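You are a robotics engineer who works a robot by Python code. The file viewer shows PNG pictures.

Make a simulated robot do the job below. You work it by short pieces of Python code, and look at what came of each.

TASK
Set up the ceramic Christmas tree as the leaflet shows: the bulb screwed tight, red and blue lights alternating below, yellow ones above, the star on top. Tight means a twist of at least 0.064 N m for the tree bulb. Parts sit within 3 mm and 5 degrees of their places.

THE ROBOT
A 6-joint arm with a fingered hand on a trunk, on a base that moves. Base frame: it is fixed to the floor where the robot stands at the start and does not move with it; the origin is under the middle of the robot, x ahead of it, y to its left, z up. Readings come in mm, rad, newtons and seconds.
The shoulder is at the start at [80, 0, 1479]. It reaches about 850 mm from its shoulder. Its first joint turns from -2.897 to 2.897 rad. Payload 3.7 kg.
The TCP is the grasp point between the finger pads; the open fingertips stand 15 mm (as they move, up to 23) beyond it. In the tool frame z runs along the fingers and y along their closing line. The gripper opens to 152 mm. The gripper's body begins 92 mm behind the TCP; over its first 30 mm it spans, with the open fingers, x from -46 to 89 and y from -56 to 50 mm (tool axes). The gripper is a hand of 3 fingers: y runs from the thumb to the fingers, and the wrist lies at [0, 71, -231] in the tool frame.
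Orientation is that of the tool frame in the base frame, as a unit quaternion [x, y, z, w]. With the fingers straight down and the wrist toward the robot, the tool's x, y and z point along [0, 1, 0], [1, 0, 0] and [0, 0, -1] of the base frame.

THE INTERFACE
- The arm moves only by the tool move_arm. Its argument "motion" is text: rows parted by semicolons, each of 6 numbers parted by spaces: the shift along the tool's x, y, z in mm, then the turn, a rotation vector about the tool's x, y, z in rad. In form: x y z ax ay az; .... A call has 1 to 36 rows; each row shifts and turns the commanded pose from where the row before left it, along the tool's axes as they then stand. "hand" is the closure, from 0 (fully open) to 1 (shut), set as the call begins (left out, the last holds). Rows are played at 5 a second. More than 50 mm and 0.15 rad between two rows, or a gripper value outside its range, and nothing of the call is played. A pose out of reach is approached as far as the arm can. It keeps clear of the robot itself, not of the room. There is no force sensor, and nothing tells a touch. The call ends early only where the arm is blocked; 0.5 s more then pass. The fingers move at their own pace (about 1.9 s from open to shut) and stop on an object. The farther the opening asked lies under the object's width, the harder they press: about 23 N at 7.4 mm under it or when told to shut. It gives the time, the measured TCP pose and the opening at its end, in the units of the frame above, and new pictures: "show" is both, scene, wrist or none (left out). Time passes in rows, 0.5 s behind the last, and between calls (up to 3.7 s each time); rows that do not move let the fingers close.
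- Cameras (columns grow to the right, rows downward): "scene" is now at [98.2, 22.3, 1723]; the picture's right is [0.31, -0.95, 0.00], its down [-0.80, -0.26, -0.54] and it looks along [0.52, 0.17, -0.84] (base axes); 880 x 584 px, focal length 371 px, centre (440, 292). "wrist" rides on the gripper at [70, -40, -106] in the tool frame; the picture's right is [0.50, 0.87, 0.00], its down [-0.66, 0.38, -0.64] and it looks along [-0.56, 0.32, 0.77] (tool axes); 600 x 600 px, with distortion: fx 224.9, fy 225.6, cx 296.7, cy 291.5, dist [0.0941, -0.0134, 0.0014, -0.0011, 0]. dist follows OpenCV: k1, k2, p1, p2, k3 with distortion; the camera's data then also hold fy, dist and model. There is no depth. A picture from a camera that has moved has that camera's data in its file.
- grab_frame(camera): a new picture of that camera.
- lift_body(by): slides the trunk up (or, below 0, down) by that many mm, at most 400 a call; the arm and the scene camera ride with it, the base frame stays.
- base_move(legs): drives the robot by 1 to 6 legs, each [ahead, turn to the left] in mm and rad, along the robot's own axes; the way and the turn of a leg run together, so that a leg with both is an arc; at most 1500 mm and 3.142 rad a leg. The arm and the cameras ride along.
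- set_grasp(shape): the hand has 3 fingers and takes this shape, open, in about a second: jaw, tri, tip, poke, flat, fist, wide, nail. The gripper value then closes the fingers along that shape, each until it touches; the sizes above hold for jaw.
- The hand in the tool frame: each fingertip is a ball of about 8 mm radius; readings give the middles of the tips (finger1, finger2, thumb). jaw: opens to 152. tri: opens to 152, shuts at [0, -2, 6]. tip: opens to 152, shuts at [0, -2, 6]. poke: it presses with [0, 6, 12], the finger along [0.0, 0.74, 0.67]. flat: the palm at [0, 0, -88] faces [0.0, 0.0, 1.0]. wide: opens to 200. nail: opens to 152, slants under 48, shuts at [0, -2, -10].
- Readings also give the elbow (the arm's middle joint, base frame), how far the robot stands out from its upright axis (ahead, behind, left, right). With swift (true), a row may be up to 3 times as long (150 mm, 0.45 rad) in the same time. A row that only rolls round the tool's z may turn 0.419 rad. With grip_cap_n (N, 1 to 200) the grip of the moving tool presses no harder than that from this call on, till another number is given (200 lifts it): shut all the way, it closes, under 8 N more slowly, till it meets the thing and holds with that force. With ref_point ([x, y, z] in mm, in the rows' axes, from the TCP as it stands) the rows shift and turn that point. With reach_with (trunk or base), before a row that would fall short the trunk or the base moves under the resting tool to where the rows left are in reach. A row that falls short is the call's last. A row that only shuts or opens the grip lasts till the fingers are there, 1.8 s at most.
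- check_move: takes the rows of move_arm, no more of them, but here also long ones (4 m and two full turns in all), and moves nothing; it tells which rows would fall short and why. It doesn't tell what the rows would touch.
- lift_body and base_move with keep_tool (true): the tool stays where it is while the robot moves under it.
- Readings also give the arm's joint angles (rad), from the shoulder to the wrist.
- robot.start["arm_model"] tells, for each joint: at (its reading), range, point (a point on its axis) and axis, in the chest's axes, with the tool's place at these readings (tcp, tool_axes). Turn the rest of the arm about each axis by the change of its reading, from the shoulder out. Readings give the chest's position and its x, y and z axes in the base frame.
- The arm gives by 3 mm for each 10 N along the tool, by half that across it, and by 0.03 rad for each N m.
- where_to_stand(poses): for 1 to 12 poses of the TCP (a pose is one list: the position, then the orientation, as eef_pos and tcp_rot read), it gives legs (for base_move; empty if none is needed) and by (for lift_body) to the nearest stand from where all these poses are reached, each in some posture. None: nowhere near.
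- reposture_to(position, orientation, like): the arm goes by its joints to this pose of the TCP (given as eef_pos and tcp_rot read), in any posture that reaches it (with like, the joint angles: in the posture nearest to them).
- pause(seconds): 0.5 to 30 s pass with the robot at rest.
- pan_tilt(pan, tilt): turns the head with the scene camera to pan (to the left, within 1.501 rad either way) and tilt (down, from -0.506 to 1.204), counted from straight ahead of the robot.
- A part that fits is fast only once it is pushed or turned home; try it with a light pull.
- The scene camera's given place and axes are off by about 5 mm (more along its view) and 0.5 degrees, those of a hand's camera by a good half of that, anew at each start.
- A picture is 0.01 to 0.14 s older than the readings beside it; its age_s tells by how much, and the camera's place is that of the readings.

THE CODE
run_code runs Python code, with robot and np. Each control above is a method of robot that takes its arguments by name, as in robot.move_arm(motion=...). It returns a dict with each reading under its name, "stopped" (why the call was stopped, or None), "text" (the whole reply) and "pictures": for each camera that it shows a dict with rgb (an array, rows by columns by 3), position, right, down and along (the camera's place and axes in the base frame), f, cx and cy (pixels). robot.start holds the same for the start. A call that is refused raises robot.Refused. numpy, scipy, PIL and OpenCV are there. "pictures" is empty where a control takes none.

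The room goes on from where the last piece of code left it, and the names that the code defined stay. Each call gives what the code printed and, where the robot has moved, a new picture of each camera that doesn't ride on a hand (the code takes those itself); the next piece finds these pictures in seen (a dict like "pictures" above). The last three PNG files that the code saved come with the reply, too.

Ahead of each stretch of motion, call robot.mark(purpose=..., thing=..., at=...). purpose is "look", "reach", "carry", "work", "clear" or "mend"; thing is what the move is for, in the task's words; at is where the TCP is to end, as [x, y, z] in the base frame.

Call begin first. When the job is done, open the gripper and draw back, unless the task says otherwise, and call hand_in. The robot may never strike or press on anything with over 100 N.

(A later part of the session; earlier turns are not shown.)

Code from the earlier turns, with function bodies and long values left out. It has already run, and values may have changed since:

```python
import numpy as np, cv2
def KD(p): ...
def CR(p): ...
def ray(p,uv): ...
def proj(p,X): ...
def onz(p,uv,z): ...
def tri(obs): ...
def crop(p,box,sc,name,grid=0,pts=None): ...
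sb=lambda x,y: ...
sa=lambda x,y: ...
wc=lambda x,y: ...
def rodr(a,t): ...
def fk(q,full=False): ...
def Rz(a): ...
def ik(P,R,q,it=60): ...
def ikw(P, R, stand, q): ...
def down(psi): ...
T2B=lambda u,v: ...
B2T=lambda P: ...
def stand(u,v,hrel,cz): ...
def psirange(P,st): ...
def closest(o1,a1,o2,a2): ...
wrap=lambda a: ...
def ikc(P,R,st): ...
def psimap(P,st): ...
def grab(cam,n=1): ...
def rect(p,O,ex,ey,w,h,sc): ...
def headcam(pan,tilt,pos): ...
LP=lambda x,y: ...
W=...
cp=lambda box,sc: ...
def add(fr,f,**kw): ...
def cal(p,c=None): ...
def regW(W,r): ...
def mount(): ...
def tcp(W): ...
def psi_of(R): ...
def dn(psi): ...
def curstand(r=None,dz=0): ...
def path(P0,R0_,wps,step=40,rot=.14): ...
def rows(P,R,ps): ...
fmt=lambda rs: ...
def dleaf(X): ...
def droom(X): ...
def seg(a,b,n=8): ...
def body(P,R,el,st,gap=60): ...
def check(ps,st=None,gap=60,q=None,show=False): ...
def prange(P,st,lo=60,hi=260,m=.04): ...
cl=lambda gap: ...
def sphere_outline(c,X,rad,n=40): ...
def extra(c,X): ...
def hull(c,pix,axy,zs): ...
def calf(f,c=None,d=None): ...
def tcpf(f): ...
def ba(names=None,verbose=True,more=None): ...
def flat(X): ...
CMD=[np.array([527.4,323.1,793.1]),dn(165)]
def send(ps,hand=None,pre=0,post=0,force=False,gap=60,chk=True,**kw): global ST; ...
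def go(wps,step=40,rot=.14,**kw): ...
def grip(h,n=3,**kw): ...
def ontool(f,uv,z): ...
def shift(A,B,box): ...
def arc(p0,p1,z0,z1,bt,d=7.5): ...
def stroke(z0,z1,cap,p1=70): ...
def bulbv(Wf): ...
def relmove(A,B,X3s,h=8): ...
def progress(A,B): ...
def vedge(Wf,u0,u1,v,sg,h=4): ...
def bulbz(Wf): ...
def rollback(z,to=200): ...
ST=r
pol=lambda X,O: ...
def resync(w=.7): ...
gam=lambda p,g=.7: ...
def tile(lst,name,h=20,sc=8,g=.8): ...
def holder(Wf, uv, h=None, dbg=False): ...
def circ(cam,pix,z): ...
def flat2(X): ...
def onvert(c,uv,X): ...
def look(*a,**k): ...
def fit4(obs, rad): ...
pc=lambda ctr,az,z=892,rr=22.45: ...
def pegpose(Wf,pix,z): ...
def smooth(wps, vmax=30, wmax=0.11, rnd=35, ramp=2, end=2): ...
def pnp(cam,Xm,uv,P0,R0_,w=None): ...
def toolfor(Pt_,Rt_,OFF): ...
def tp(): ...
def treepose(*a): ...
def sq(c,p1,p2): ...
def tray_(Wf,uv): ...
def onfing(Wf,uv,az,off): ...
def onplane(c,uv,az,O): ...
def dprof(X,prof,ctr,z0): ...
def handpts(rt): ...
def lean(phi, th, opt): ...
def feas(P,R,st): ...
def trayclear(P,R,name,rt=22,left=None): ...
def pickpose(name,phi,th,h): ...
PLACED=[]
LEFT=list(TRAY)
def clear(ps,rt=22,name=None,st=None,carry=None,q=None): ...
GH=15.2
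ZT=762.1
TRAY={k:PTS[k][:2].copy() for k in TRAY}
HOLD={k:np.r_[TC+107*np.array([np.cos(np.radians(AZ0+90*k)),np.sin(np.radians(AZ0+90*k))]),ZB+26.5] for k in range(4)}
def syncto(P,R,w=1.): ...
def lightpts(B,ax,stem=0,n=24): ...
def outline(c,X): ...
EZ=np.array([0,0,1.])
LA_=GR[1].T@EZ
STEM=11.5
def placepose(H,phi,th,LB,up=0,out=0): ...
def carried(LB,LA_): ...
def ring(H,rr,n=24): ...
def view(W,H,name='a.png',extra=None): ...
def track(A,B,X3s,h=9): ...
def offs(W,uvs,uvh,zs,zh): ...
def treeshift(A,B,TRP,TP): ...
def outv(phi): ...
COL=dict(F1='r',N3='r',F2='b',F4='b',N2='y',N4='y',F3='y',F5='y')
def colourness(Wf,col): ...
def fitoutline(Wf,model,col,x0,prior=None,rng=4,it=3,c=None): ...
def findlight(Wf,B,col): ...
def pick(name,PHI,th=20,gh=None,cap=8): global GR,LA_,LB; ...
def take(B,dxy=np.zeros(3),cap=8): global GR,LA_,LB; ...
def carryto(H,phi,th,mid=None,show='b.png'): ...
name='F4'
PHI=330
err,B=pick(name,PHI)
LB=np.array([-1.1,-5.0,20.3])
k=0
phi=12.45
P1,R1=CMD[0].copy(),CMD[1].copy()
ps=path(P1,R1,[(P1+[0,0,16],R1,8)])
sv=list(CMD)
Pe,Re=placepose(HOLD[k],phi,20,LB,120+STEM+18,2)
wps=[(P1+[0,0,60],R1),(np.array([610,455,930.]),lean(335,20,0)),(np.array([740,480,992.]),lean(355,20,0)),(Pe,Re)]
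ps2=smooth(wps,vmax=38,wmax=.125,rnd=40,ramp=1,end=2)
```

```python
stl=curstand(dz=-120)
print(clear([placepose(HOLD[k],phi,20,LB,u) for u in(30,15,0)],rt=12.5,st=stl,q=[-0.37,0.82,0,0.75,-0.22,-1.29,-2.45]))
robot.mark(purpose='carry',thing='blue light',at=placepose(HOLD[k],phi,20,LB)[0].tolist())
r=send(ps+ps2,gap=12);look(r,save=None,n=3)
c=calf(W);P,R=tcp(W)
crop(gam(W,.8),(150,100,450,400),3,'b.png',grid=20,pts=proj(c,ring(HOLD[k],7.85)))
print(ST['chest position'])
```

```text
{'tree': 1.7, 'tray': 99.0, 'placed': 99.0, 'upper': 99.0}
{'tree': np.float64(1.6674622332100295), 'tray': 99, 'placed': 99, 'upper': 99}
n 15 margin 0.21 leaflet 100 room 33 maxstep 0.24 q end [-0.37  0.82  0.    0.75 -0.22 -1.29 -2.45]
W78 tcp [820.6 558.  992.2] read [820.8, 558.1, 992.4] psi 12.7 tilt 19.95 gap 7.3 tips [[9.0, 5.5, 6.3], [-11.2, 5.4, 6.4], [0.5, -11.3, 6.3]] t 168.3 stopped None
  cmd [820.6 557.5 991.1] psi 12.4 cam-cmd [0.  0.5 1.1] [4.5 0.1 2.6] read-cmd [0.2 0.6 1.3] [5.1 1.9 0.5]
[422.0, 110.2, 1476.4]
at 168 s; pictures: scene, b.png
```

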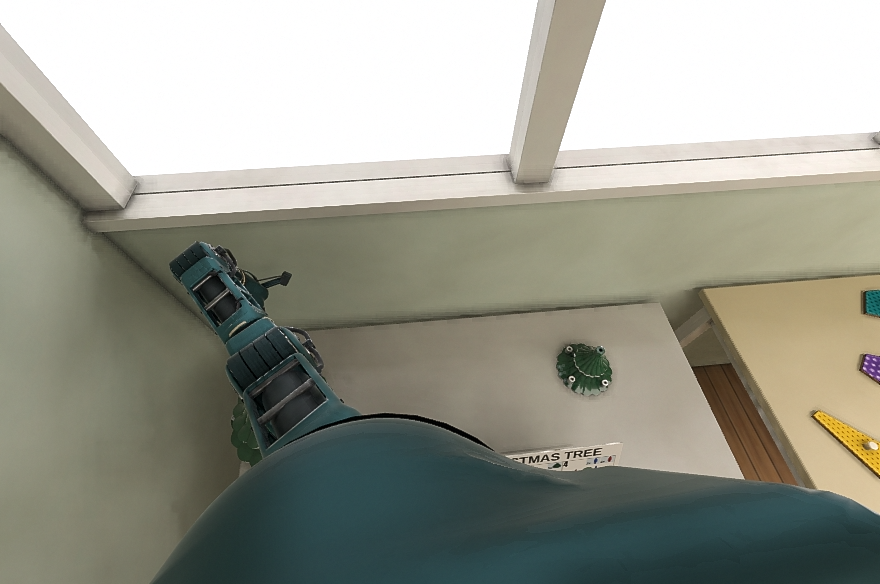

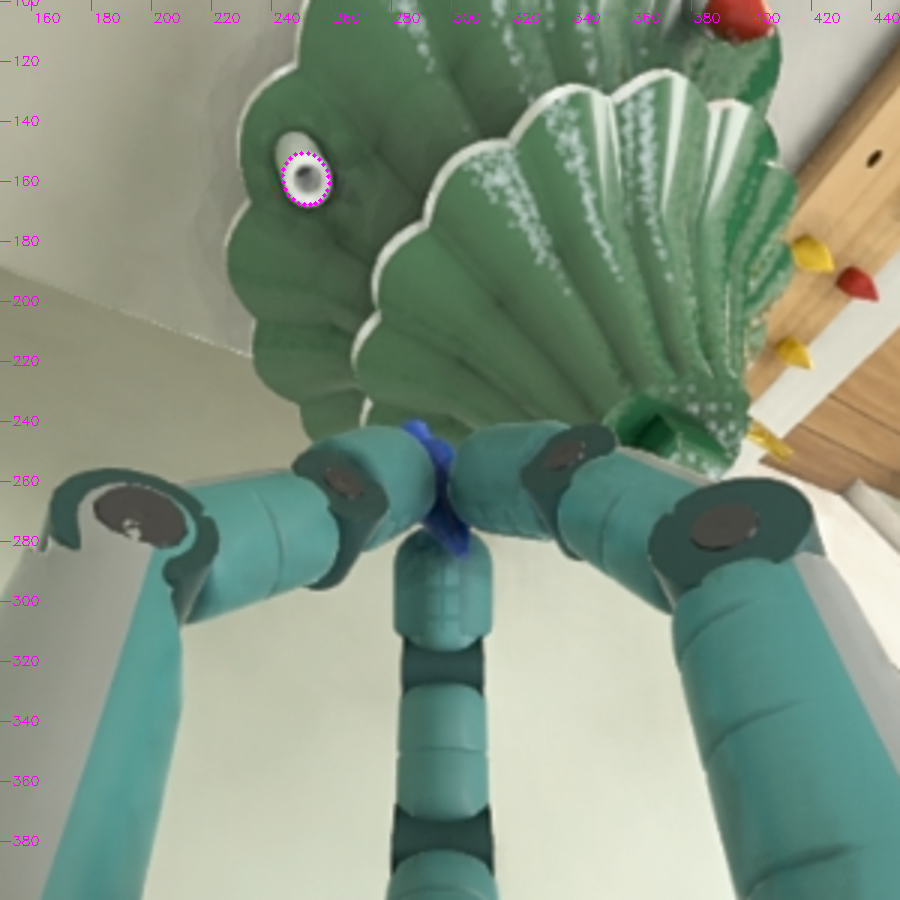

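```python
for u in (70,60,50,40,30,20,10,0):
    print(u,end=' ');clear([placepose(HOLD[k],phi,20,LB,u,2)],rt=12.5,st=stl,q=[-0.37,0.82,0,0.75,-0.22,-1.29,-2.45])
```

```text
70 {'tree': 34.3, 'tray': 99.0, 'placed': 99.0, 'upper': 99.0}
60 {'tree': 26.4, 'tray': 99.0, 'placed': 99.0, 'upper': 99.0}
50 {'tree': 18.5, 'tray': 99.0, 'placed': 99.0, 'upper': 99.0}
40 {'tree': 10.8, 'tray': 99.0, 'placed': 99.0, 'upper': 99.0}
30 {'tree': 5.8, 'tray': 99.0, 'placed': 99.0, 'upper': 99.0}
20 {'tree': 4.4, 'tray': 99.0, 'placed': 99.0, 'upper': 99.0}
10 {'tree': 3.7, 'tray': 99.0, 'placed': 99.0, 'upper': 99.0}
0 {'tree': 3.6, 'tray': 99.0, 'placed': 99.0, 'upper': 99.0}
at 168 s; pictures: none, as the robot has not moved
```

```python
r=robot.lift_body(by=-120);ST=r;print(r['text'][:600])
CMD[0]=CMD[0]+[0,0,-120]
look(r,save='b.png',n=5);view(W,HOLD[k]);print(ST['chest position'])
```

```text
time: 170.4
eef_pos: [821.2, 557.5, 873.2]
tcp_rot: [0.768, -0.616, -0.111, 0.133]
finger_gap: 8.4
shape: jaw
fingertips: [[10.1, 6.9, 6.6], [-11.2, 5.4, 6.4], [-0.5, -11.7, 6.3]]
joint angles: [-0.368, 0.817, 0.0, 0.735, -0.218, -1.274, -2.445]
elbow: [667.4, 358.3, 1153.1]
trunk travel left (down, up): [-720.0, 120.0]
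robot x, y, heading: [420.7, 109.0, 0.508]
stands out: [655.0, 268.0, 304.0, 304.0]
chest position: [422.4, 108.7, 1361.3]
chest axes: [[0.8736, 0.4867, 0.0001], [-0.4867, 0.8736, 0.0], [-0.0001, 0.0, 1.0]]
head pan, tilt: [-0.398, 0.998]
W79 tcp [822.7 557.3 873. ] read [821.2, 557.5, 873.2] psi 12.7 tilt 19.82 gap 8.4 tips [[10.1, 6.9, 6.6], [-11.2, 5.4, 6.4], [-0.5, -11.7, 6.3]] t 170.4 stopped None
  cmd [820.6 557.5 871.1] psi 12.4 cam-cmd [ 2.1 -0.2  1.9] [ 5.6 -2.   2. ] read-cmd [ 0.6 -0.   2.1] [6.7 0.7 0.3]
[422.4, 108.7, 1361.3]
at 170 s; pictures: scene, b.png, a.png
```

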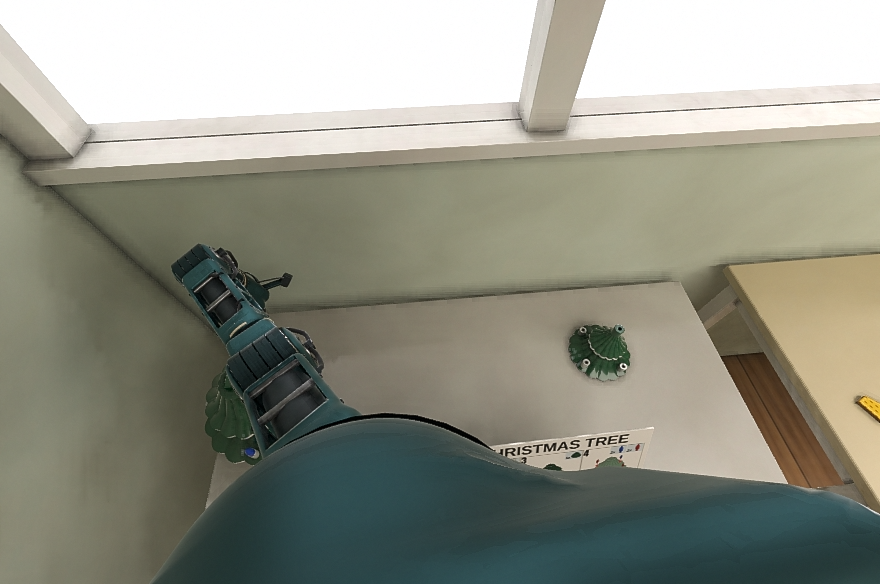

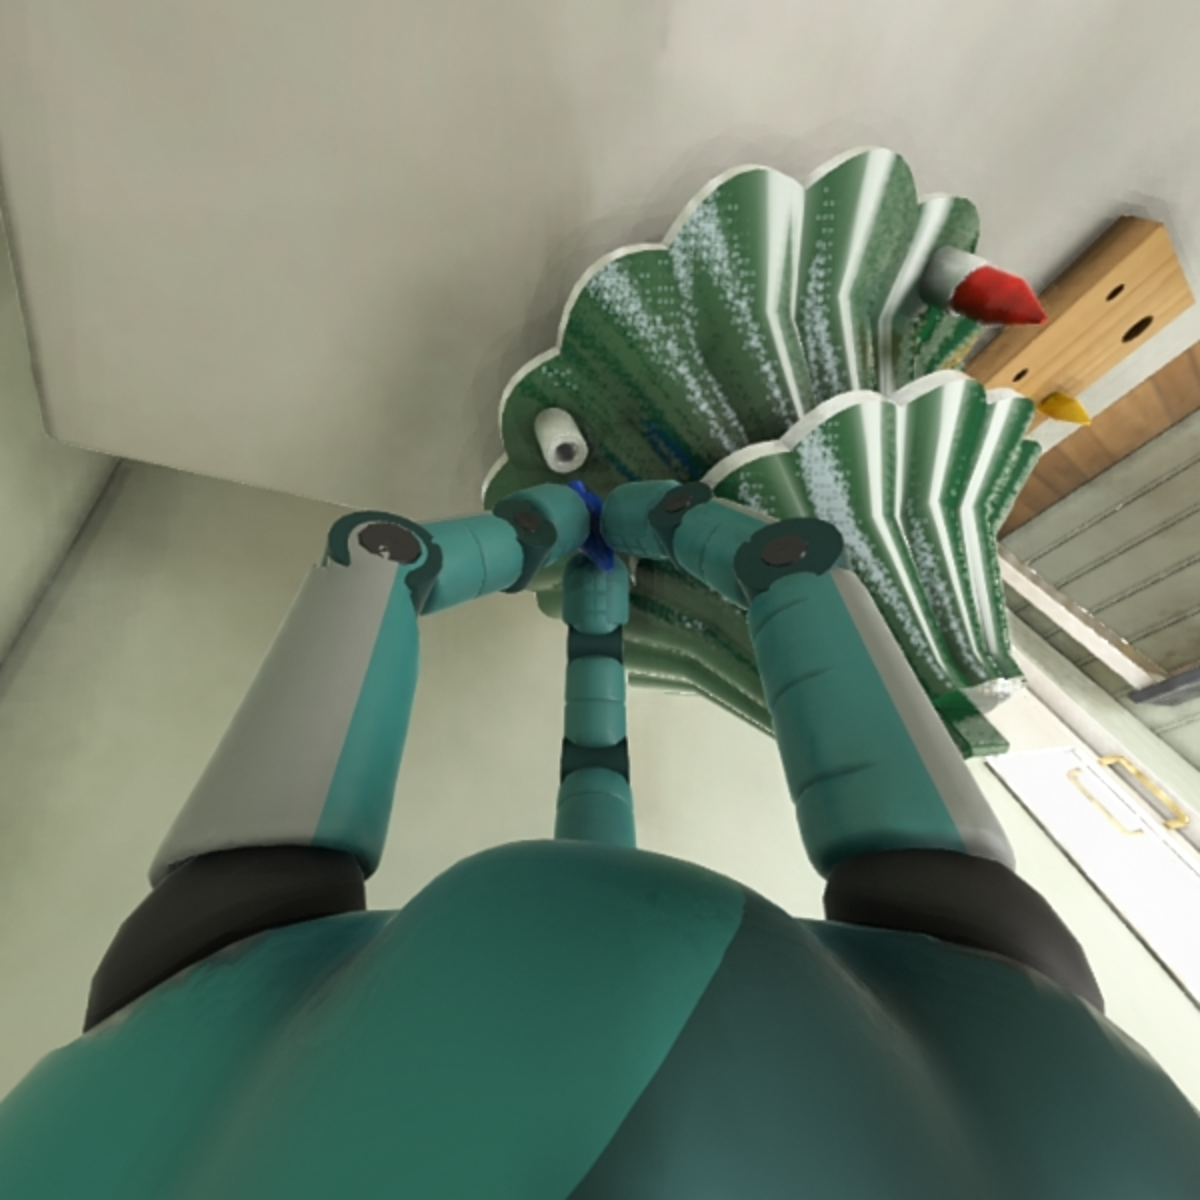

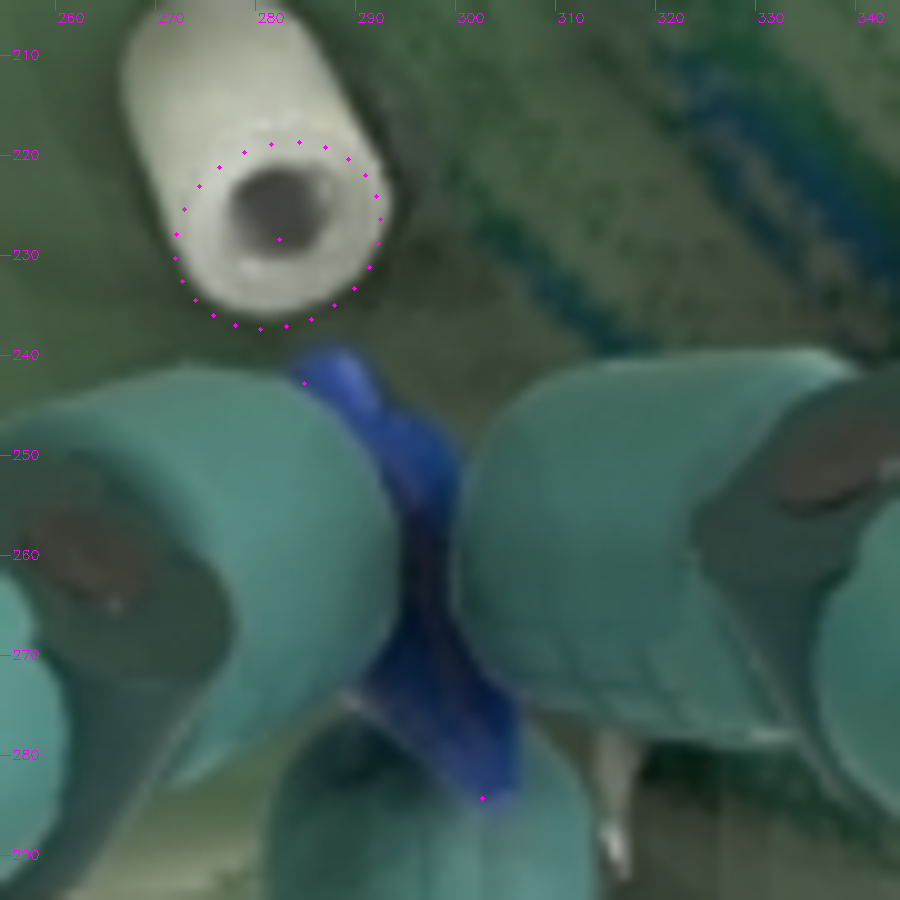

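```python
P,R=tcp(W);zs=(P+R@(LB-LA_*STEM))[2]
d=offs(W,(287.0,242.7),(282.6,226.2),zs,HOLD[k][2]);print(zs,d)
P0=CMD[0].copy();dz=HOLD[k][2]+4-zs
r=go([(P0+d*.8+[0,0,dz*.6],CMD[1],12),(P0+d+[0,0,dz],CMD[1],8)])
look(r,save=None,n=5);view(W,HOLD[k]);P,R=tcp(W);print((P+R@(LB-LA_*STEM))-HOLD[k])
```

```text
840.6765600153403 [-1.9   -1.023  0.   ]
n 2 margin 0.57 leaflet 150 room 74 maxstep 0.06 q end [-0.37  0.83  0.    0.64 -0.23 -1.2  -2.42]
W80 tcp [820.6 556.8 856.7] read [819.1, 556.2, 855.8] psi 12.5 tilt 19.83 gap 8.4 tips [[10.2, 4.5, 5.4], [-11.2, 5.4, 6.4], [-0.2, -10.6, 6.3]] t 171.3 stopped None
  cmd [818.7 556.5 855.2] psi 12.4 cam-cmd [1.9 0.3 1.5] [ 4.4 -2.  -0.3] read-cmd [ 0.4 -0.3  0.6] [6.7 0.7 0.3]
[ 2.064 -0.166  3.596]
at 171 s; pictures: scene, a.png
```

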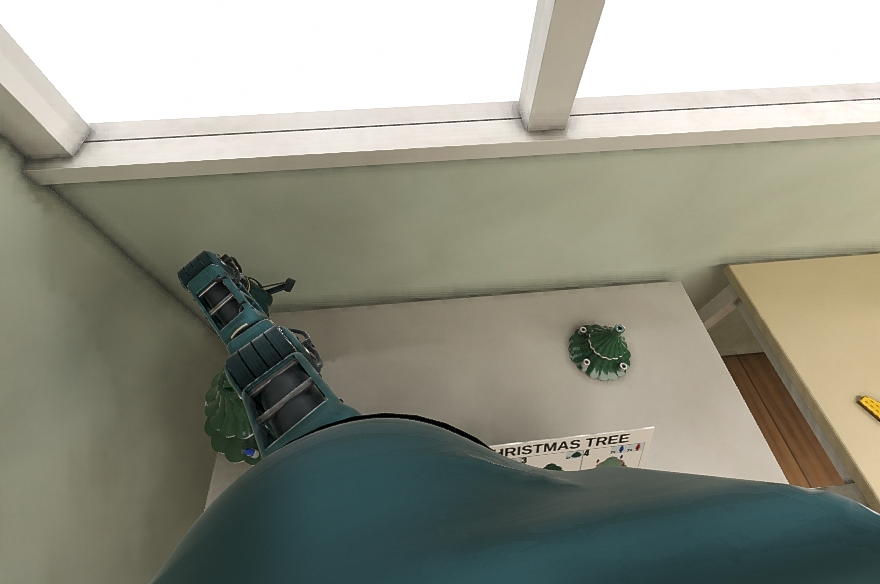

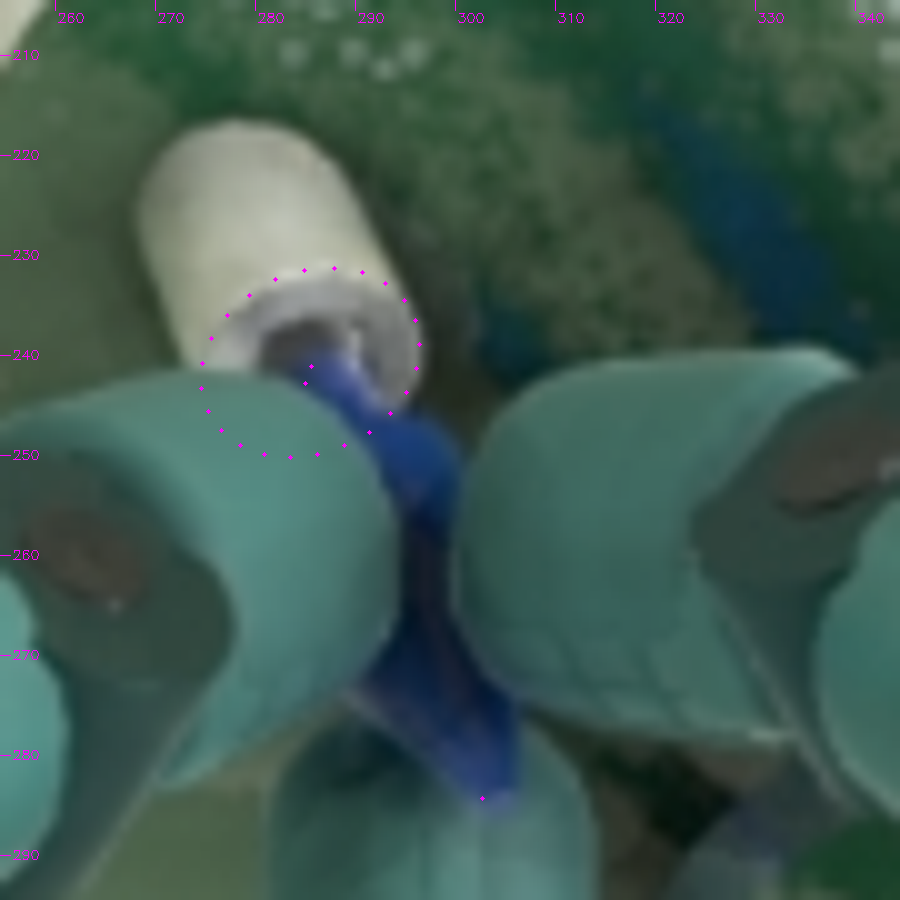

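```python
P,R=tcp(W);zs=(P+R@(LB-LA_*STEM))[2]
d=offs(W,(287.0,242.9),(285.6,241.2),zs,HOLD[k][2]);print(zs,d)
P0=CMD[0].copy();dz=HOLD[k][2]-STEM-zs
r=go([(P0+d*.6+[0,0,-3],CMD[1],5),(P0+d*.6+[0,0,dz-1.2],CMD[1],4.6)])
look(r,save=None,n=5);view(W,HOLD[k]);P,R=tcp(W);print((P+R@LB)-HOLD[k])
```

```text
824.3960065633185 [-0.823  0.948  0.   ]
n 4 margin 0.49 leaflet 151 room 75 maxstep 0.05 q end [-0.37  0.86  0.    0.52 -0.24 -1.11 -2.4 ]
W81 tcp [818.8 556.7 842.6] read [819.2, 556.6, 841.6] psi 12.6 tilt 19.86 gap 8.6 tips [[8.5, 5.3, 5.8], [-11.2, 5.4, 6.4], [0.3, -11.0, 4.3]] t 172.5 stopped None
  cmd [818.2 557.1 838.9] psi 12.4 cam-cmd [ 0.7 -0.3  3.7] [ 6.1 -1.2  1.3] read-cmd [ 1.  -0.5  2.7] [ 7.2 -2.3  1.6]
[ 0.256 -0.243  1.045]
at 172 s; pictures: scene, a.png
```

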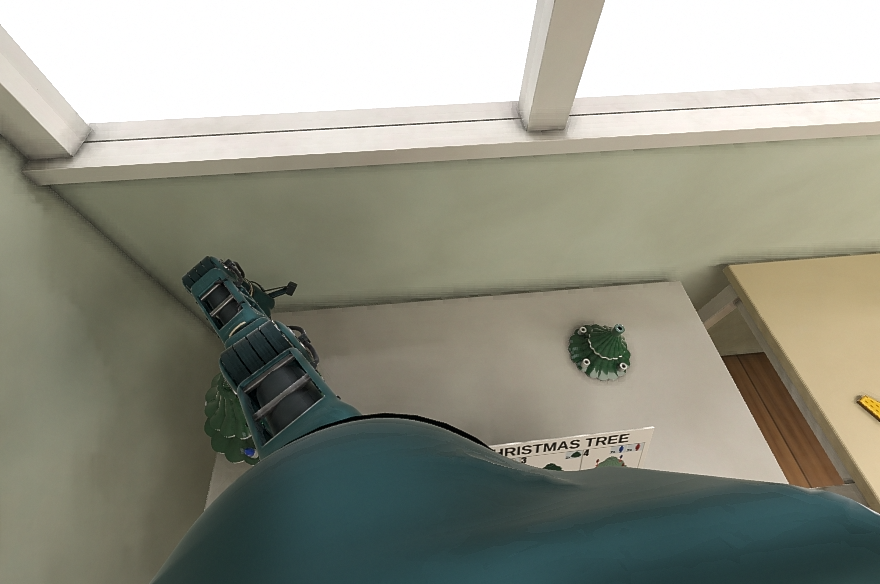

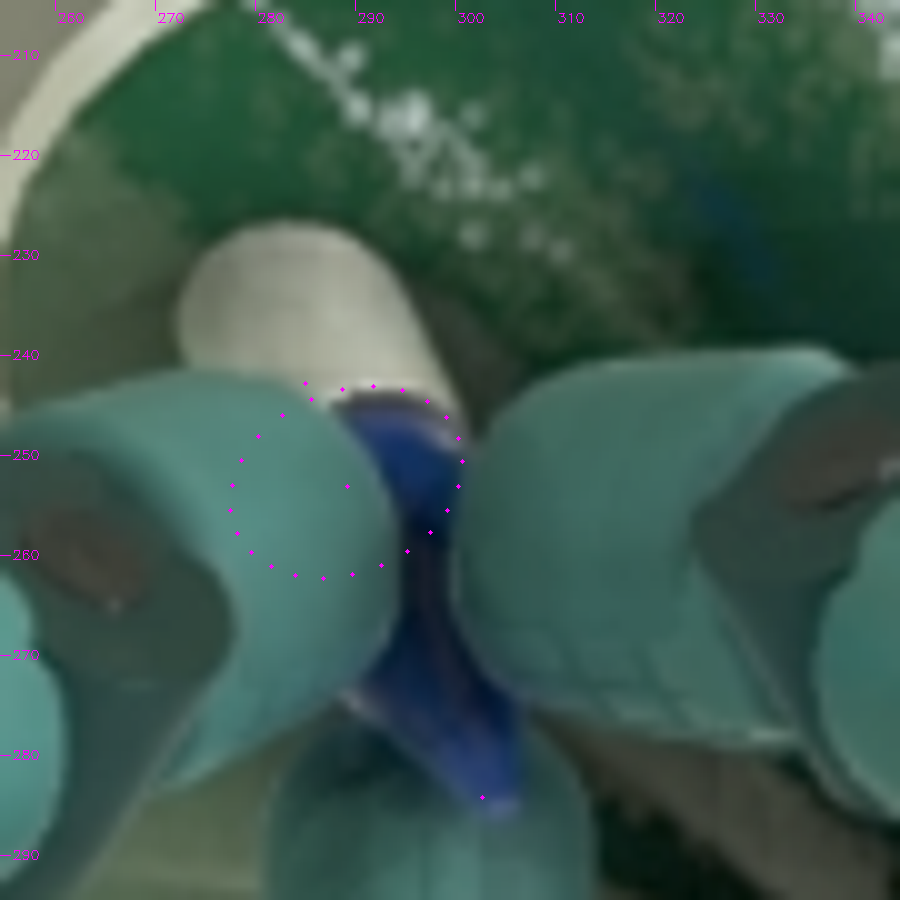

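```python
P0=CMD[0].copy()+[0,0,1.8]
robot.mark(purpose='clear',thing='blue light',at=(P0+[0,0,32]+4*outv(phi)).tolist())
r=go([(P0,CMD[1])],hand=cl(25),post=2,grip_cap_n=8)
look(r,save=None,n=5);view(W,HOLD[k],'a.png')
PLACED.append(HOLD[k].copy())
P0,R0=CMD[0].copy(),CMD[1].copy()
ps=path(P0,R0,[(P0+[0,0,12]+outv(phi),R0,12),(P0+[0,0,32]+4*outv(phi),R0,20)])
sv=list(CMD);CMD[0],CMD[1]=ps[-1]
name='N3';PHI=145
Ph,Rh=pickpose(name,PHI,20,GH+30)
wps=[(P0+[4,-14,62],lean(5,20,0)),(np.array([790,450,905.]),lean(325,14,0)),(np.array([700,410,895.]),lean(275,4,0)),(np.array([610,405,880.]),lean(225,3,0)),(np.array([535,410,850.]),lean(175,12,0)),(Ph+[3,0,18],lean(PHI+6,19,0)),(Ph,Rh)]
ps2=smooth(wps,vmax=36,wmax=.135,rnd=25,ramp=1,end=2);CMD[0],CMD[1]=sv
m=clear(ps2,rt=22,name=name);check(ps+ps2,show=True,gap=28)
```

```text
n 1 margin 0.52 leaflet 157 room 75 maxstep 0.01 q end [-0.38  0.85  0.    0.56 -0.24 -1.14 -2.4 ]
W82 tcp [817.9 556.1 841.9] read [817.5, 556.5, 842.0] psi 12.6 tilt 19.91 gap 25.5 tips [[17.0, 10.5, 6.2], [-18.2, 9.2, 5.6], [0.2, -20.3, 5.7]] t 173.6 stopped None
  cmd [818.2 557.1 840.7] psi 12.4 cam-cmd [-0.2 -1.   1.2] [ 4.6 -0.6  0.5] read-cmd [-0.7 -0.6  1.3] [ 5.4 -0.9  0.6]
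{'tree': 15.0, 'tray': 24.5, 'placed': 26.7, 'upper': 99.0}
[819. 557. 847.] 12 [-0.37  0.83  0.    0.61 -0.23 -1.17 -2.42] 0.58 [ 669.  363. 1155.] 152
[819. 557. 853.] 12 [-0.37  0.82  0.    0.65 -0.23 -1.21 -2.42] 0.58 [ 668.  361. 1153.] 149
[821. 558. 863.] 12 [-0.37  0.82  0.    0.7  -0.22 -1.25 -2.44] 0.56 [ 667.  360. 1152.] 147
[822. 558. 873.] 12 [-0.37  0.81  0.    0.75 -0.22 -1.29 -2.45] 0.55 [ 667.  359. 1151.] 146
[822. 550. 888.] 9 [-0.36  0.77  0.    0.89 -0.23 -1.4  -2.42] 0.59 [ 664.  351. 1140.] 132
[819. 534. 902.] 1 [-0.35  0.7   0.    1.08 -0.27 -1.54 -2.33] 0.47 [ 656.  336. 1122.] 108
[813. 517. 903.] 354 [-0.34  0.63  0.    1.22 -0.31 -1.63 -2.24] 0.38 [ 646.  322. 1105.] 83
[807. 499. 904.] 346 [-0.33  0.57  0.    1.34 -0.36 -1.71 -2.15] 0.29 [ 636.  309. 1091.] 62
[801. 482. 904.] 339 [-0.33  0.51  0.    1.45 -0.4  -1.79 -2.06] 0.22 [ 626.  296. 1079.] 43
[795. 464. 905.] 331 [-0.32  0.46  0.    1.54 -0.45 -1.86 -1.97] 0.14 [ 617.  284. 1069.] 27
[787. 450. 905.] 324 [-0.32  0.41  0.    1.62 -0.49 -1.94 -1.88] 0.07 [ 607.  275. 1061.] 14
[774. 443. 903.] 316 [-0.35  0.38  0.    1.66 -0.54 -2.02 -1.77] -0.01 [ 598.  271. 1056.] 9
[761. 437. 902.] 309 [-0.38  0.36  0.    1.69 -0.58 -2.1  -1.66] -0.09 [ 590.  268. 1052.] 6
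[748. 431. 900.] 301 [-0.4   0.34  0.    1.72 -0.61 -2.18 -1.54] -0.17 [ 583.  265. 1049.] 4
[734. 425. 899.] 294 [-0.43  0.32  0.    1.74 -0.63 -2.26 -1.42] -0.26 [ 576.  262. 1046.] 3
[721. 419. 897.] 287 [-0.46  0.3   0.    1.76 -0.64 -2.35 -1.29] -0.34 [ 570.  260. 1044.] 3
[708. 413. 896.] 279 [-0.48  0.28  0.    1.77 -0.63 -2.43 -1.15] -0.42 [ 564.  257. 1041.] 4
[694. 410. 894.] 272 [-0.5   0.27  0.    1.78 -0.59 -2.51 -0.99] -0.5 [ 560.  254. 1040.] 5
[680. 409. 892.] 264 [-0.51  0.25  0.    1.79 -0.49 -2.57 -0.8 ] -0.57 [ 556.  252. 1038.] 5
[667. 408. 889.] 257 [-0.52  0.24  0.    1.8  -0.37 -2.63 -0.57] -0.62 [ 553.  249. 1036.] 6
[653. 407. 887.] 249 [-0.54  0.22  0.    1.82 -0.21 -2.66 -0.31] -0.66 [ 549.  245. 1034.] 7
[640. 407. 885.] 241 [-0.55  0.2   0.    1.83 -0.02 -2.68 -0.03] -0.67 [ 544.  240. 1032.] 9
[626. 406. 883.] 234 [-0.56  0.18  0.    1.86  0.17 -2.67  0.25] -0.66 [ 540.  234. 1030.] 11
[613. 405. 880.] 226 [-0.57  0.16  0.    1.88  0.34 -2.64  0.52] -0.63 [ 535.  227. 1028.] 14
[601. 406. 876.] 219 [-0.59  0.13  0.    1.91  0.45 -2.58  0.74] -0.57 [ 529.  219. 1025.] 18
[590. 406. 872.] 212 [-0.62  0.09  0.    1.94  0.52 -2.5   0.93] -0.49 [ 522.  209. 1023.] 24
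[578. 407. 867.] 204 [-0.65  0.06  0.    1.97  0.56 -2.41  1.09] -0.4 [ 515.  199. 1021.] 30
[567. 408. 863.] 197 [-0.68  0.02  0.    2.    0.58 -2.31  1.24] -0.3 [ 509.  189. 1019.] 36
[556. 409. 858.] 189 [-0.73 -0.01  0.    2.02  0.58 -2.21  1.38] -0.2 [ 504.  179. 1018.] 42
[545. 409. 854.] 182 [-0.78 -0.04  0.    2.04  0.56 -2.1   1.52] -0.09 [ 499.  170. 1017.] 47
[534. 410. 849.] 174 [-0.83 -0.07  0.    2.05  0.53 -2.    1.66] 0.01 [ 496.  162. 1017.] 51
[525. 412. 844.] 167 [-0.9  -0.08  0.    2.04  0.47 -1.9   1.81] 0.11 [ 495.  159. 1017.] 52
[517. 413. 838.] 160 [-0.96 -0.08  0.    2.02  0.41 -1.82  1.96] 0.19 [ 494.  159. 1017.] 53
[509. 415. 830.] 152 [-1.02 -0.07  0.    1.98  0.34 -1.74  2.1 ] 0.27 [ 494.  160. 1017.] 53
[505. 415. 820.] 147 [-1.05 -0.07  0.    1.94  0.3  -1.67  2.19] 0.33 [ 494.  161. 1017.] 53
[503. 415. 813.] 145 [-1.06 -0.07  0.    1.91  0.28 -1.64  2.23] 0.37 [ 493.  161. 1017.] 53
n 36 margin -0.67 leaflet 3 room 67 maxstep 0.28 q end [-1.06 -0.07  0.    1.91  0.28 -1.64  2.23]
at 174 s; pictures: scene, a.png
```

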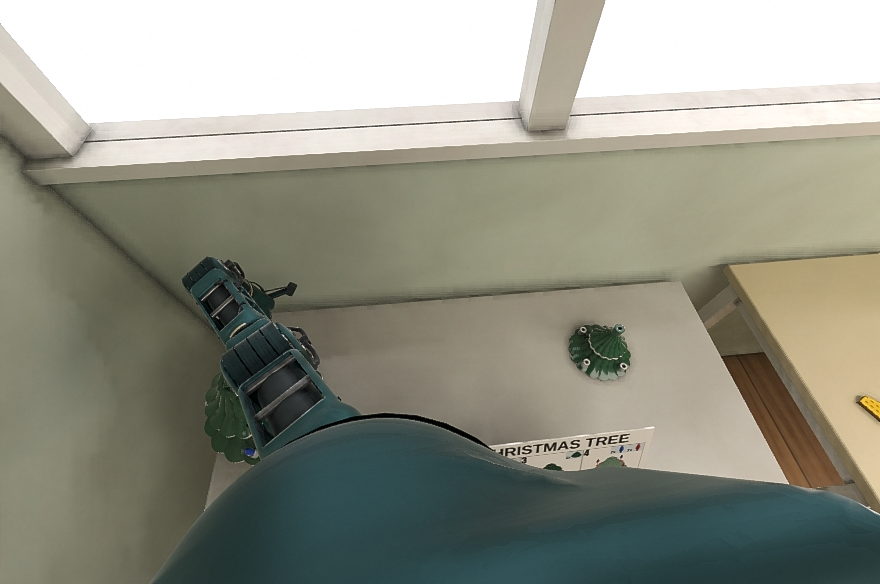

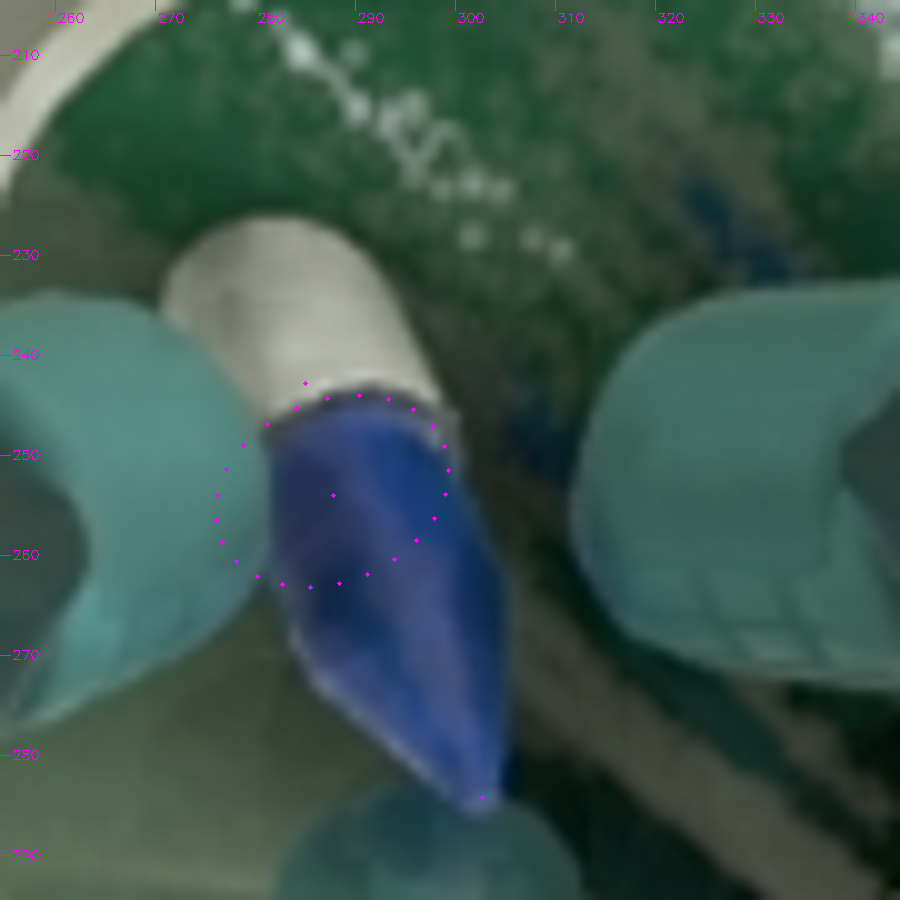

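```python
stH=curstand(dz=118)
Pq=ps[-1][0]+[0,0,120]
sv=list(CMD);CMD[0],CMD[1]=Pq,ps[-1][1]
wps=[(np.array([795,480,950.]),lean(335,22,0)),(np.array([720,425,900.]),lean(290,25,0)),(np.array([630,425,872.]),lean(238,26,0)),(np.array([550,418,845.]),lean(185,23,0)),(Ph+[4,0,14],lean(PHI+8,20,0)),(Ph,Rh)]
ps2=smooth(wps,vmax=36,wmax=.135,rnd=25,ramp=1,end=2);CMD[0],CMD[1]=sv
q0=[-0.37,0.82,0,0.75,-0.22,-1.29,-2.45]
m=clear(ps2,rt=22,name=name,st=stH,q=q0);check(ps2,st=stH,q=q0,show=True,gap=28)
```

```text
{'tree': 14.3, 'tray': 24.5, 'placed': 34.3, 'upper': 99.0}
[819. 550. 988.] 9 [-0.36  0.77  0.    0.82 -0.23 -1.34 -2.4 ] 0.6 [ 663.  351. 1257.] 228
[814. 534. 980.] 1 [-0.34  0.7   0.    0.94 -0.25 -1.41 -2.29] 0.6 [ 655.  335. 1238.] 204
[808. 518. 971.] 353 [-0.33  0.63  0.    1.03 -0.27 -1.47 -2.19] 0.54 [ 647.  320. 1222.] 182
[803. 502. 962.] 346 [-0.31  0.57  0.    1.12 -0.28 -1.52 -2.08] 0.49 [ 639.  304. 1208.] 162
[797. 486. 953.] 338 [-0.29  0.5   0.    1.19 -0.29 -1.57 -1.98] 0.44 [ 630.  290. 1196.] 144
[787. 474. 944.] 330 [-0.28  0.44  0.    1.26 -0.3  -1.62 -1.86] 0.39 [ 619.  276. 1184.] 128
[774. 465. 936.] 322 [-0.28  0.38  0.    1.33 -0.3  -1.67 -1.73] 0.34 [ 606.  262. 1173.] 115
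[761. 455. 927.] 315 [-0.28  0.32  0.    1.4  -0.29 -1.71 -1.6 ] 0.3 [ 592.  249. 1164.] 104
[748. 446. 919.] 307 [-0.28  0.26  0.    1.46 -0.28 -1.74 -1.47] 0.27 [ 578.  235. 1156.] 97
[735. 436. 910.] 299 [-0.28  0.19  0.    1.51 -0.27 -1.77 -1.33] 0.24 [ 564.  221. 1149.] 94
[722. 428. 902.] 292 [-0.29  0.14  0.    1.56 -0.25 -1.8  -1.19] 0.21 [ 550.  208. 1144.] 94
[709. 425. 897.] 284 [-0.32  0.09  0.    1.59 -0.22 -1.82 -1.03] 0.18 [ 538.  198. 1141.] 85
[696. 425. 892.] 276 [-0.36  0.05  0.    1.62 -0.19 -1.85 -0.85] 0.16 [ 528.  190. 1139.] 84
[683. 425. 888.] 268 [-0.4   0.02  0.    1.65 -0.16 -1.87 -0.66] 0.14 [ 519.  182. 1137.] 91
[669. 425. 884.] 261 [-0.45 -0.01  0.    1.67 -0.12 -1.88 -0.47] 0.13 [ 511.  174. 1136.] 94
[656. 425. 880.] 253 [-0.5  -0.04  0.    1.68 -0.07 -1.88 -0.28] 0.13 [ 504.  167. 1135.] 93
[642. 425. 876.] 245 [-0.56 -0.06  0.    1.69 -0.02 -1.87 -0.07] 0.13 [ 500.  161. 1135.] 92
[629. 425. 872.] 237 [-0.62 -0.08  0.    1.69  0.03 -1.86  0.13] 0.15 [ 497.  156. 1135.] 96
[618. 424. 868.] 230 [-0.67 -0.09  0.    1.69  0.08 -1.84  0.32] 0.17 [ 495.  154. 1134.] 99
[606. 423. 864.] 222 [-0.72 -0.09  0.    1.68  0.13 -1.81  0.51] 0.2 [ 494.  152. 1134.] 101
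[594. 422. 860.] 214 [-0.77 -0.1   0.    1.66  0.18 -1.77  0.7 ] 0.24 [ 494.  152. 1134.] 103
[583. 421. 856.] 206 [-0.82 -0.09  0.    1.65  0.22 -1.73  0.88] 0.28 [ 494.  153. 1134.] 105
[571. 420. 852.] 199 [-0.87 -0.09  0.    1.63  0.25 -1.68  1.06] 0.33 [ 494.  154. 1134.] 107
[559. 419. 848.] 191 [-0.91 -0.08  0.    1.61  0.27 -1.62  1.23] 0.38 [ 494.  156. 1135.] 109
[548. 418. 844.] 183 [-0.95 -0.08  0.    1.59  0.3  -1.56  1.39] 0.44 [ 494.  159. 1135.] 111
[538. 417. 840.] 176 [-0.98 -0.07  0.    1.57  0.31 -1.5   1.54] 0.51 [ 494.  161. 1135.] 113
[528. 417. 835.] 168 [-1.   -0.06  0.    1.54  0.32 -1.43  1.68] 0.57 [ 494.  163. 1135.] 114
[517. 416. 831.] 160 [-1.03 -0.06  0.    1.52  0.33 -1.37  1.83] 0.64 [ 494.  164. 1135.] 115
[508. 415. 825.] 153 [-1.05 -0.05  0.    1.49  0.32 -1.29  1.97] 0.71 [ 494.  167. 1135.] 116
[505. 415. 817.] 148 [-1.06 -0.04  0.    1.45  0.31 -1.23  2.06] 0.77 [ 494.  169. 1135.] 115
[503. 415. 813.] 145 [-1.06 -0.04  0.    1.43  0.31 -1.2   2.1 ] 0.81 [ 493.  171. 1135.] 115
n 31 margin 0.13 leaflet 84 room 36 maxstep 0.20 q end [-1.06 -0.04  0.    1.43  0.31 -1.2   2.1 ]
at 174 s; pictures: none, as the robot has not moved
```

```python
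send(ps,gap=25)
r=robot.lift_body(by=120);ST=r;CMD[0]=CMD[0]+[0,0,120]
print(ST['eef_pos'],CMD[0],ST['chest position'])
assert np.linalg.norm(np.array(ST['eef_pos'])-CMD[0])<6
robot.mark(purpose='reach',thing='red light',at=Ph.tolist())
r=send(ps2,hand=cl(28),gap=28);look(r,save='b.png',n=5)
B=np.r_[TRAY[name],ZT];d=findlight(W,B,COL[name])
crop(gam(W,.9),(215,175,350,320),6,'a.png',grid=10,pts=outline(calf(W),lightpts(B+d,EZ)))
```

```text
n 4 margin 0.55 leaflet 146 room 70 maxstep 0.05 q end [-0.37  0.81  0.    0.75 -0.22 -1.29 -2.45]
[822.6, 558.1, 992.9] [822.078 557.917 992.713] [423.4, 109.9, 1478.7]
n 31 margin 0.13 leaflet 84 room 36 maxstep 0.20 q end [-1.06 -0.04  0.    1.42  0.31 -1.2   2.1 ]
W83 tcp [502.9 415.2 813.7] read [501.7, 416.3, 813.9] psi 145.1 tilt 19.76 gap 27.1 tips [[19.3, 10.4, 5.3], [-19.5, 11.2, 7.5], [0.0, -22.2, 5.5]] t 183.6 stopped None
  cmd [503.5 415.3 812.9] psi 145.0 cam-cmd [-0.6 -0.1  0.7] [6.3 0.7 3.1] read-cmd [-1.8  1.   1. ] [6.  1.8 2.5]
light off [-1.26  0.09] 0.21 53
at 184 s; pictures: scene, b.png, a.png
```

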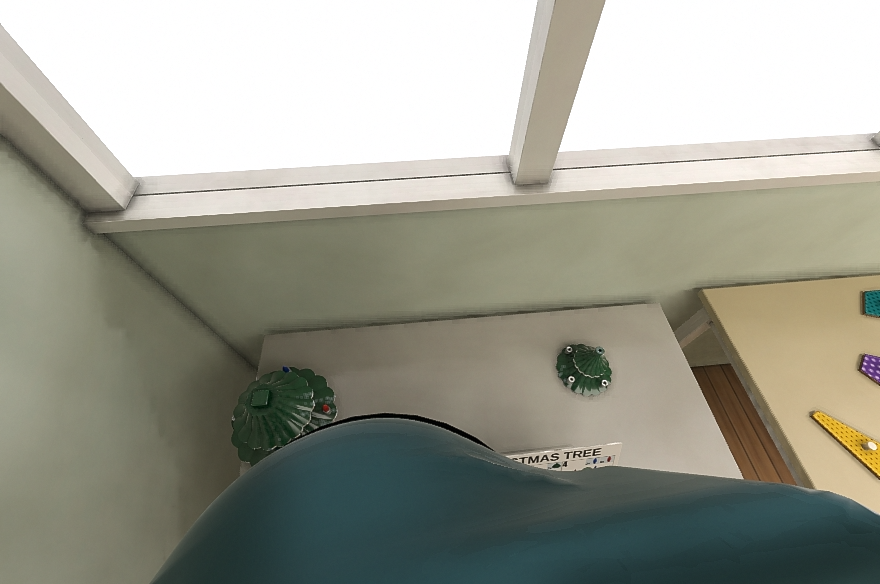

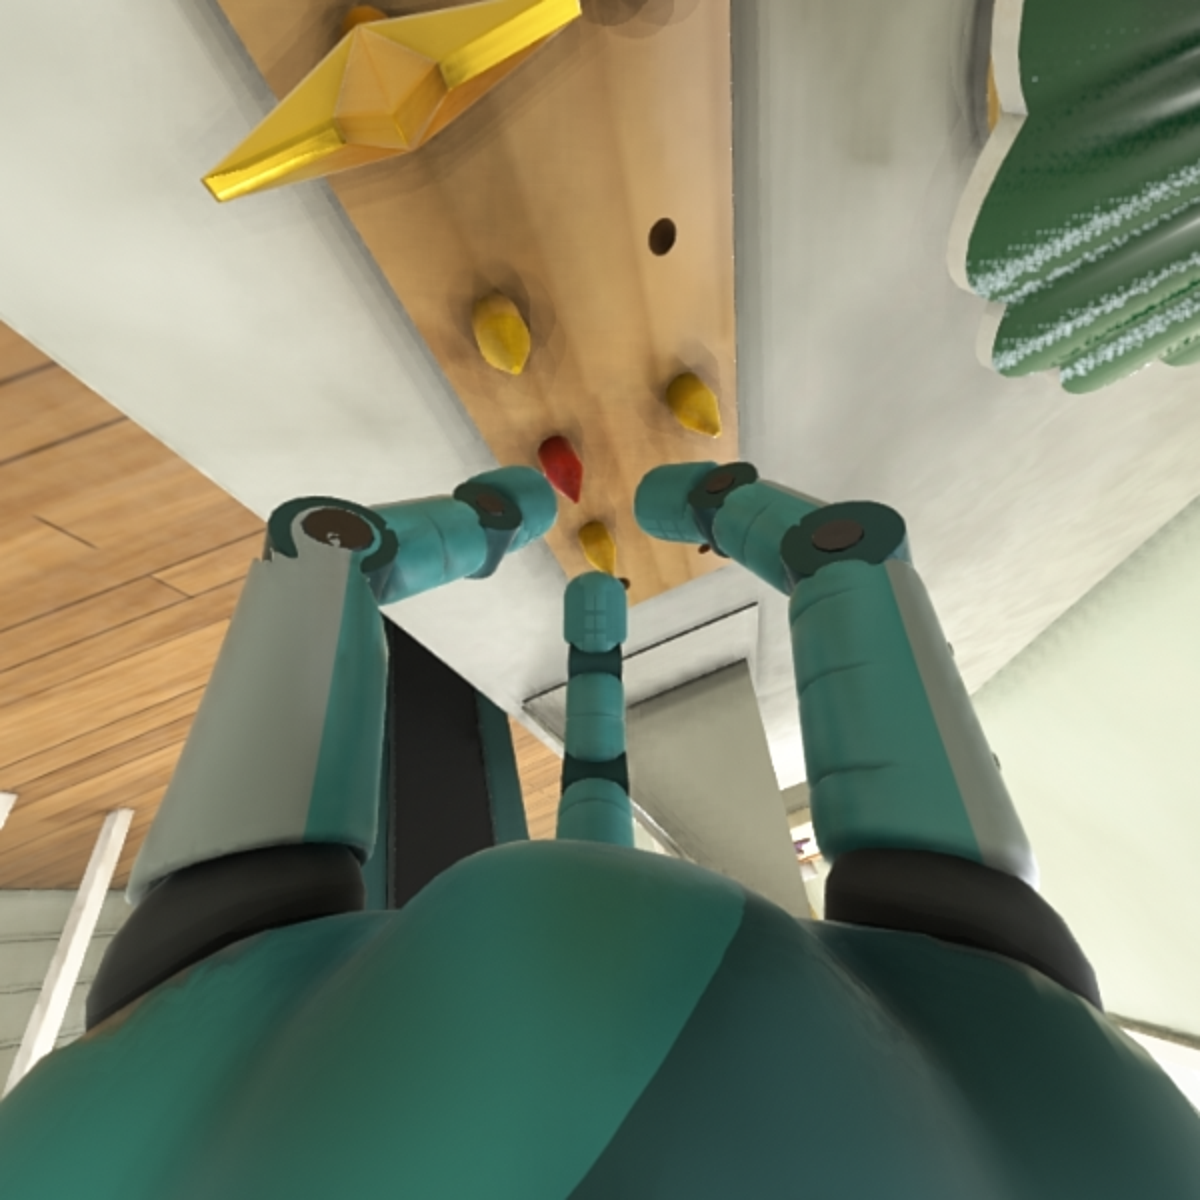

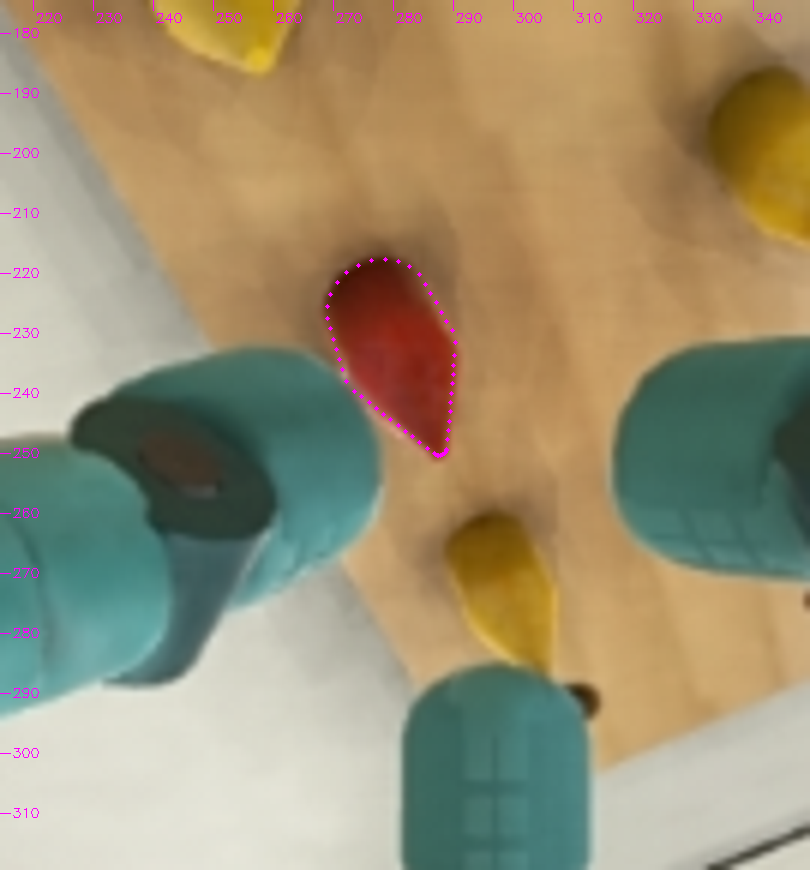

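```python
WSTAR1=W
robot.mark(purpose='reach',thing='red light',at=pickpose(name,PHI,20,GH)[0].tolist())
print(clear([pickpose(name,PHI,20,GH)],rt=23,name=name))
err,B=pick(name,PHI);WSTAR2=W
crop(W,(0,0,600,600),2,'b.png')
```

```text
{'tree': 65.5, 'tray': 11.4, 'placed': 75.9, 'upper': 99.0}
{'tree': np.float64(65.50666821880783), 'tray': np.float64(11.396778471504414), 'placed': np.float64(75.85420435017302), 'upper': 99}
light off [-1.26  0.09] 0.21 53
{'tree': 63.3, 'tray': 9.9, 'placed': 73.9, 'upper': 99.0}
n 4 margin 0.85 leaflet 110 room 195 maxstep 0.05 q end [-1.06  0.    0.    1.26  0.32 -1.08  2.05]
W84 tcp [504.7 416.2 783.2] read [505.4, 416.2, 782.0] psi 145.4 tilt 20.10 gap 27.1 tips [[19.3, 10.4, 5.3], [-19.5, 11.2, 7.5], [0.0, -22.2, 5.5]] t 184.7 stopped None
  cmd [503.5 415.3 782.9] psi 145.0 cam-cmd [1.2 0.8 0.2] [-5.   1.4  4.5] read-cmd [ 1.9  0.9 -0.9] [-2.7 -0.1  5.1]
light off [-0.27  0.93] 0.28 67
centre error [-1.5  0.1 -0.2]
at 185 s; pictures: scene, a.png, b.png
```

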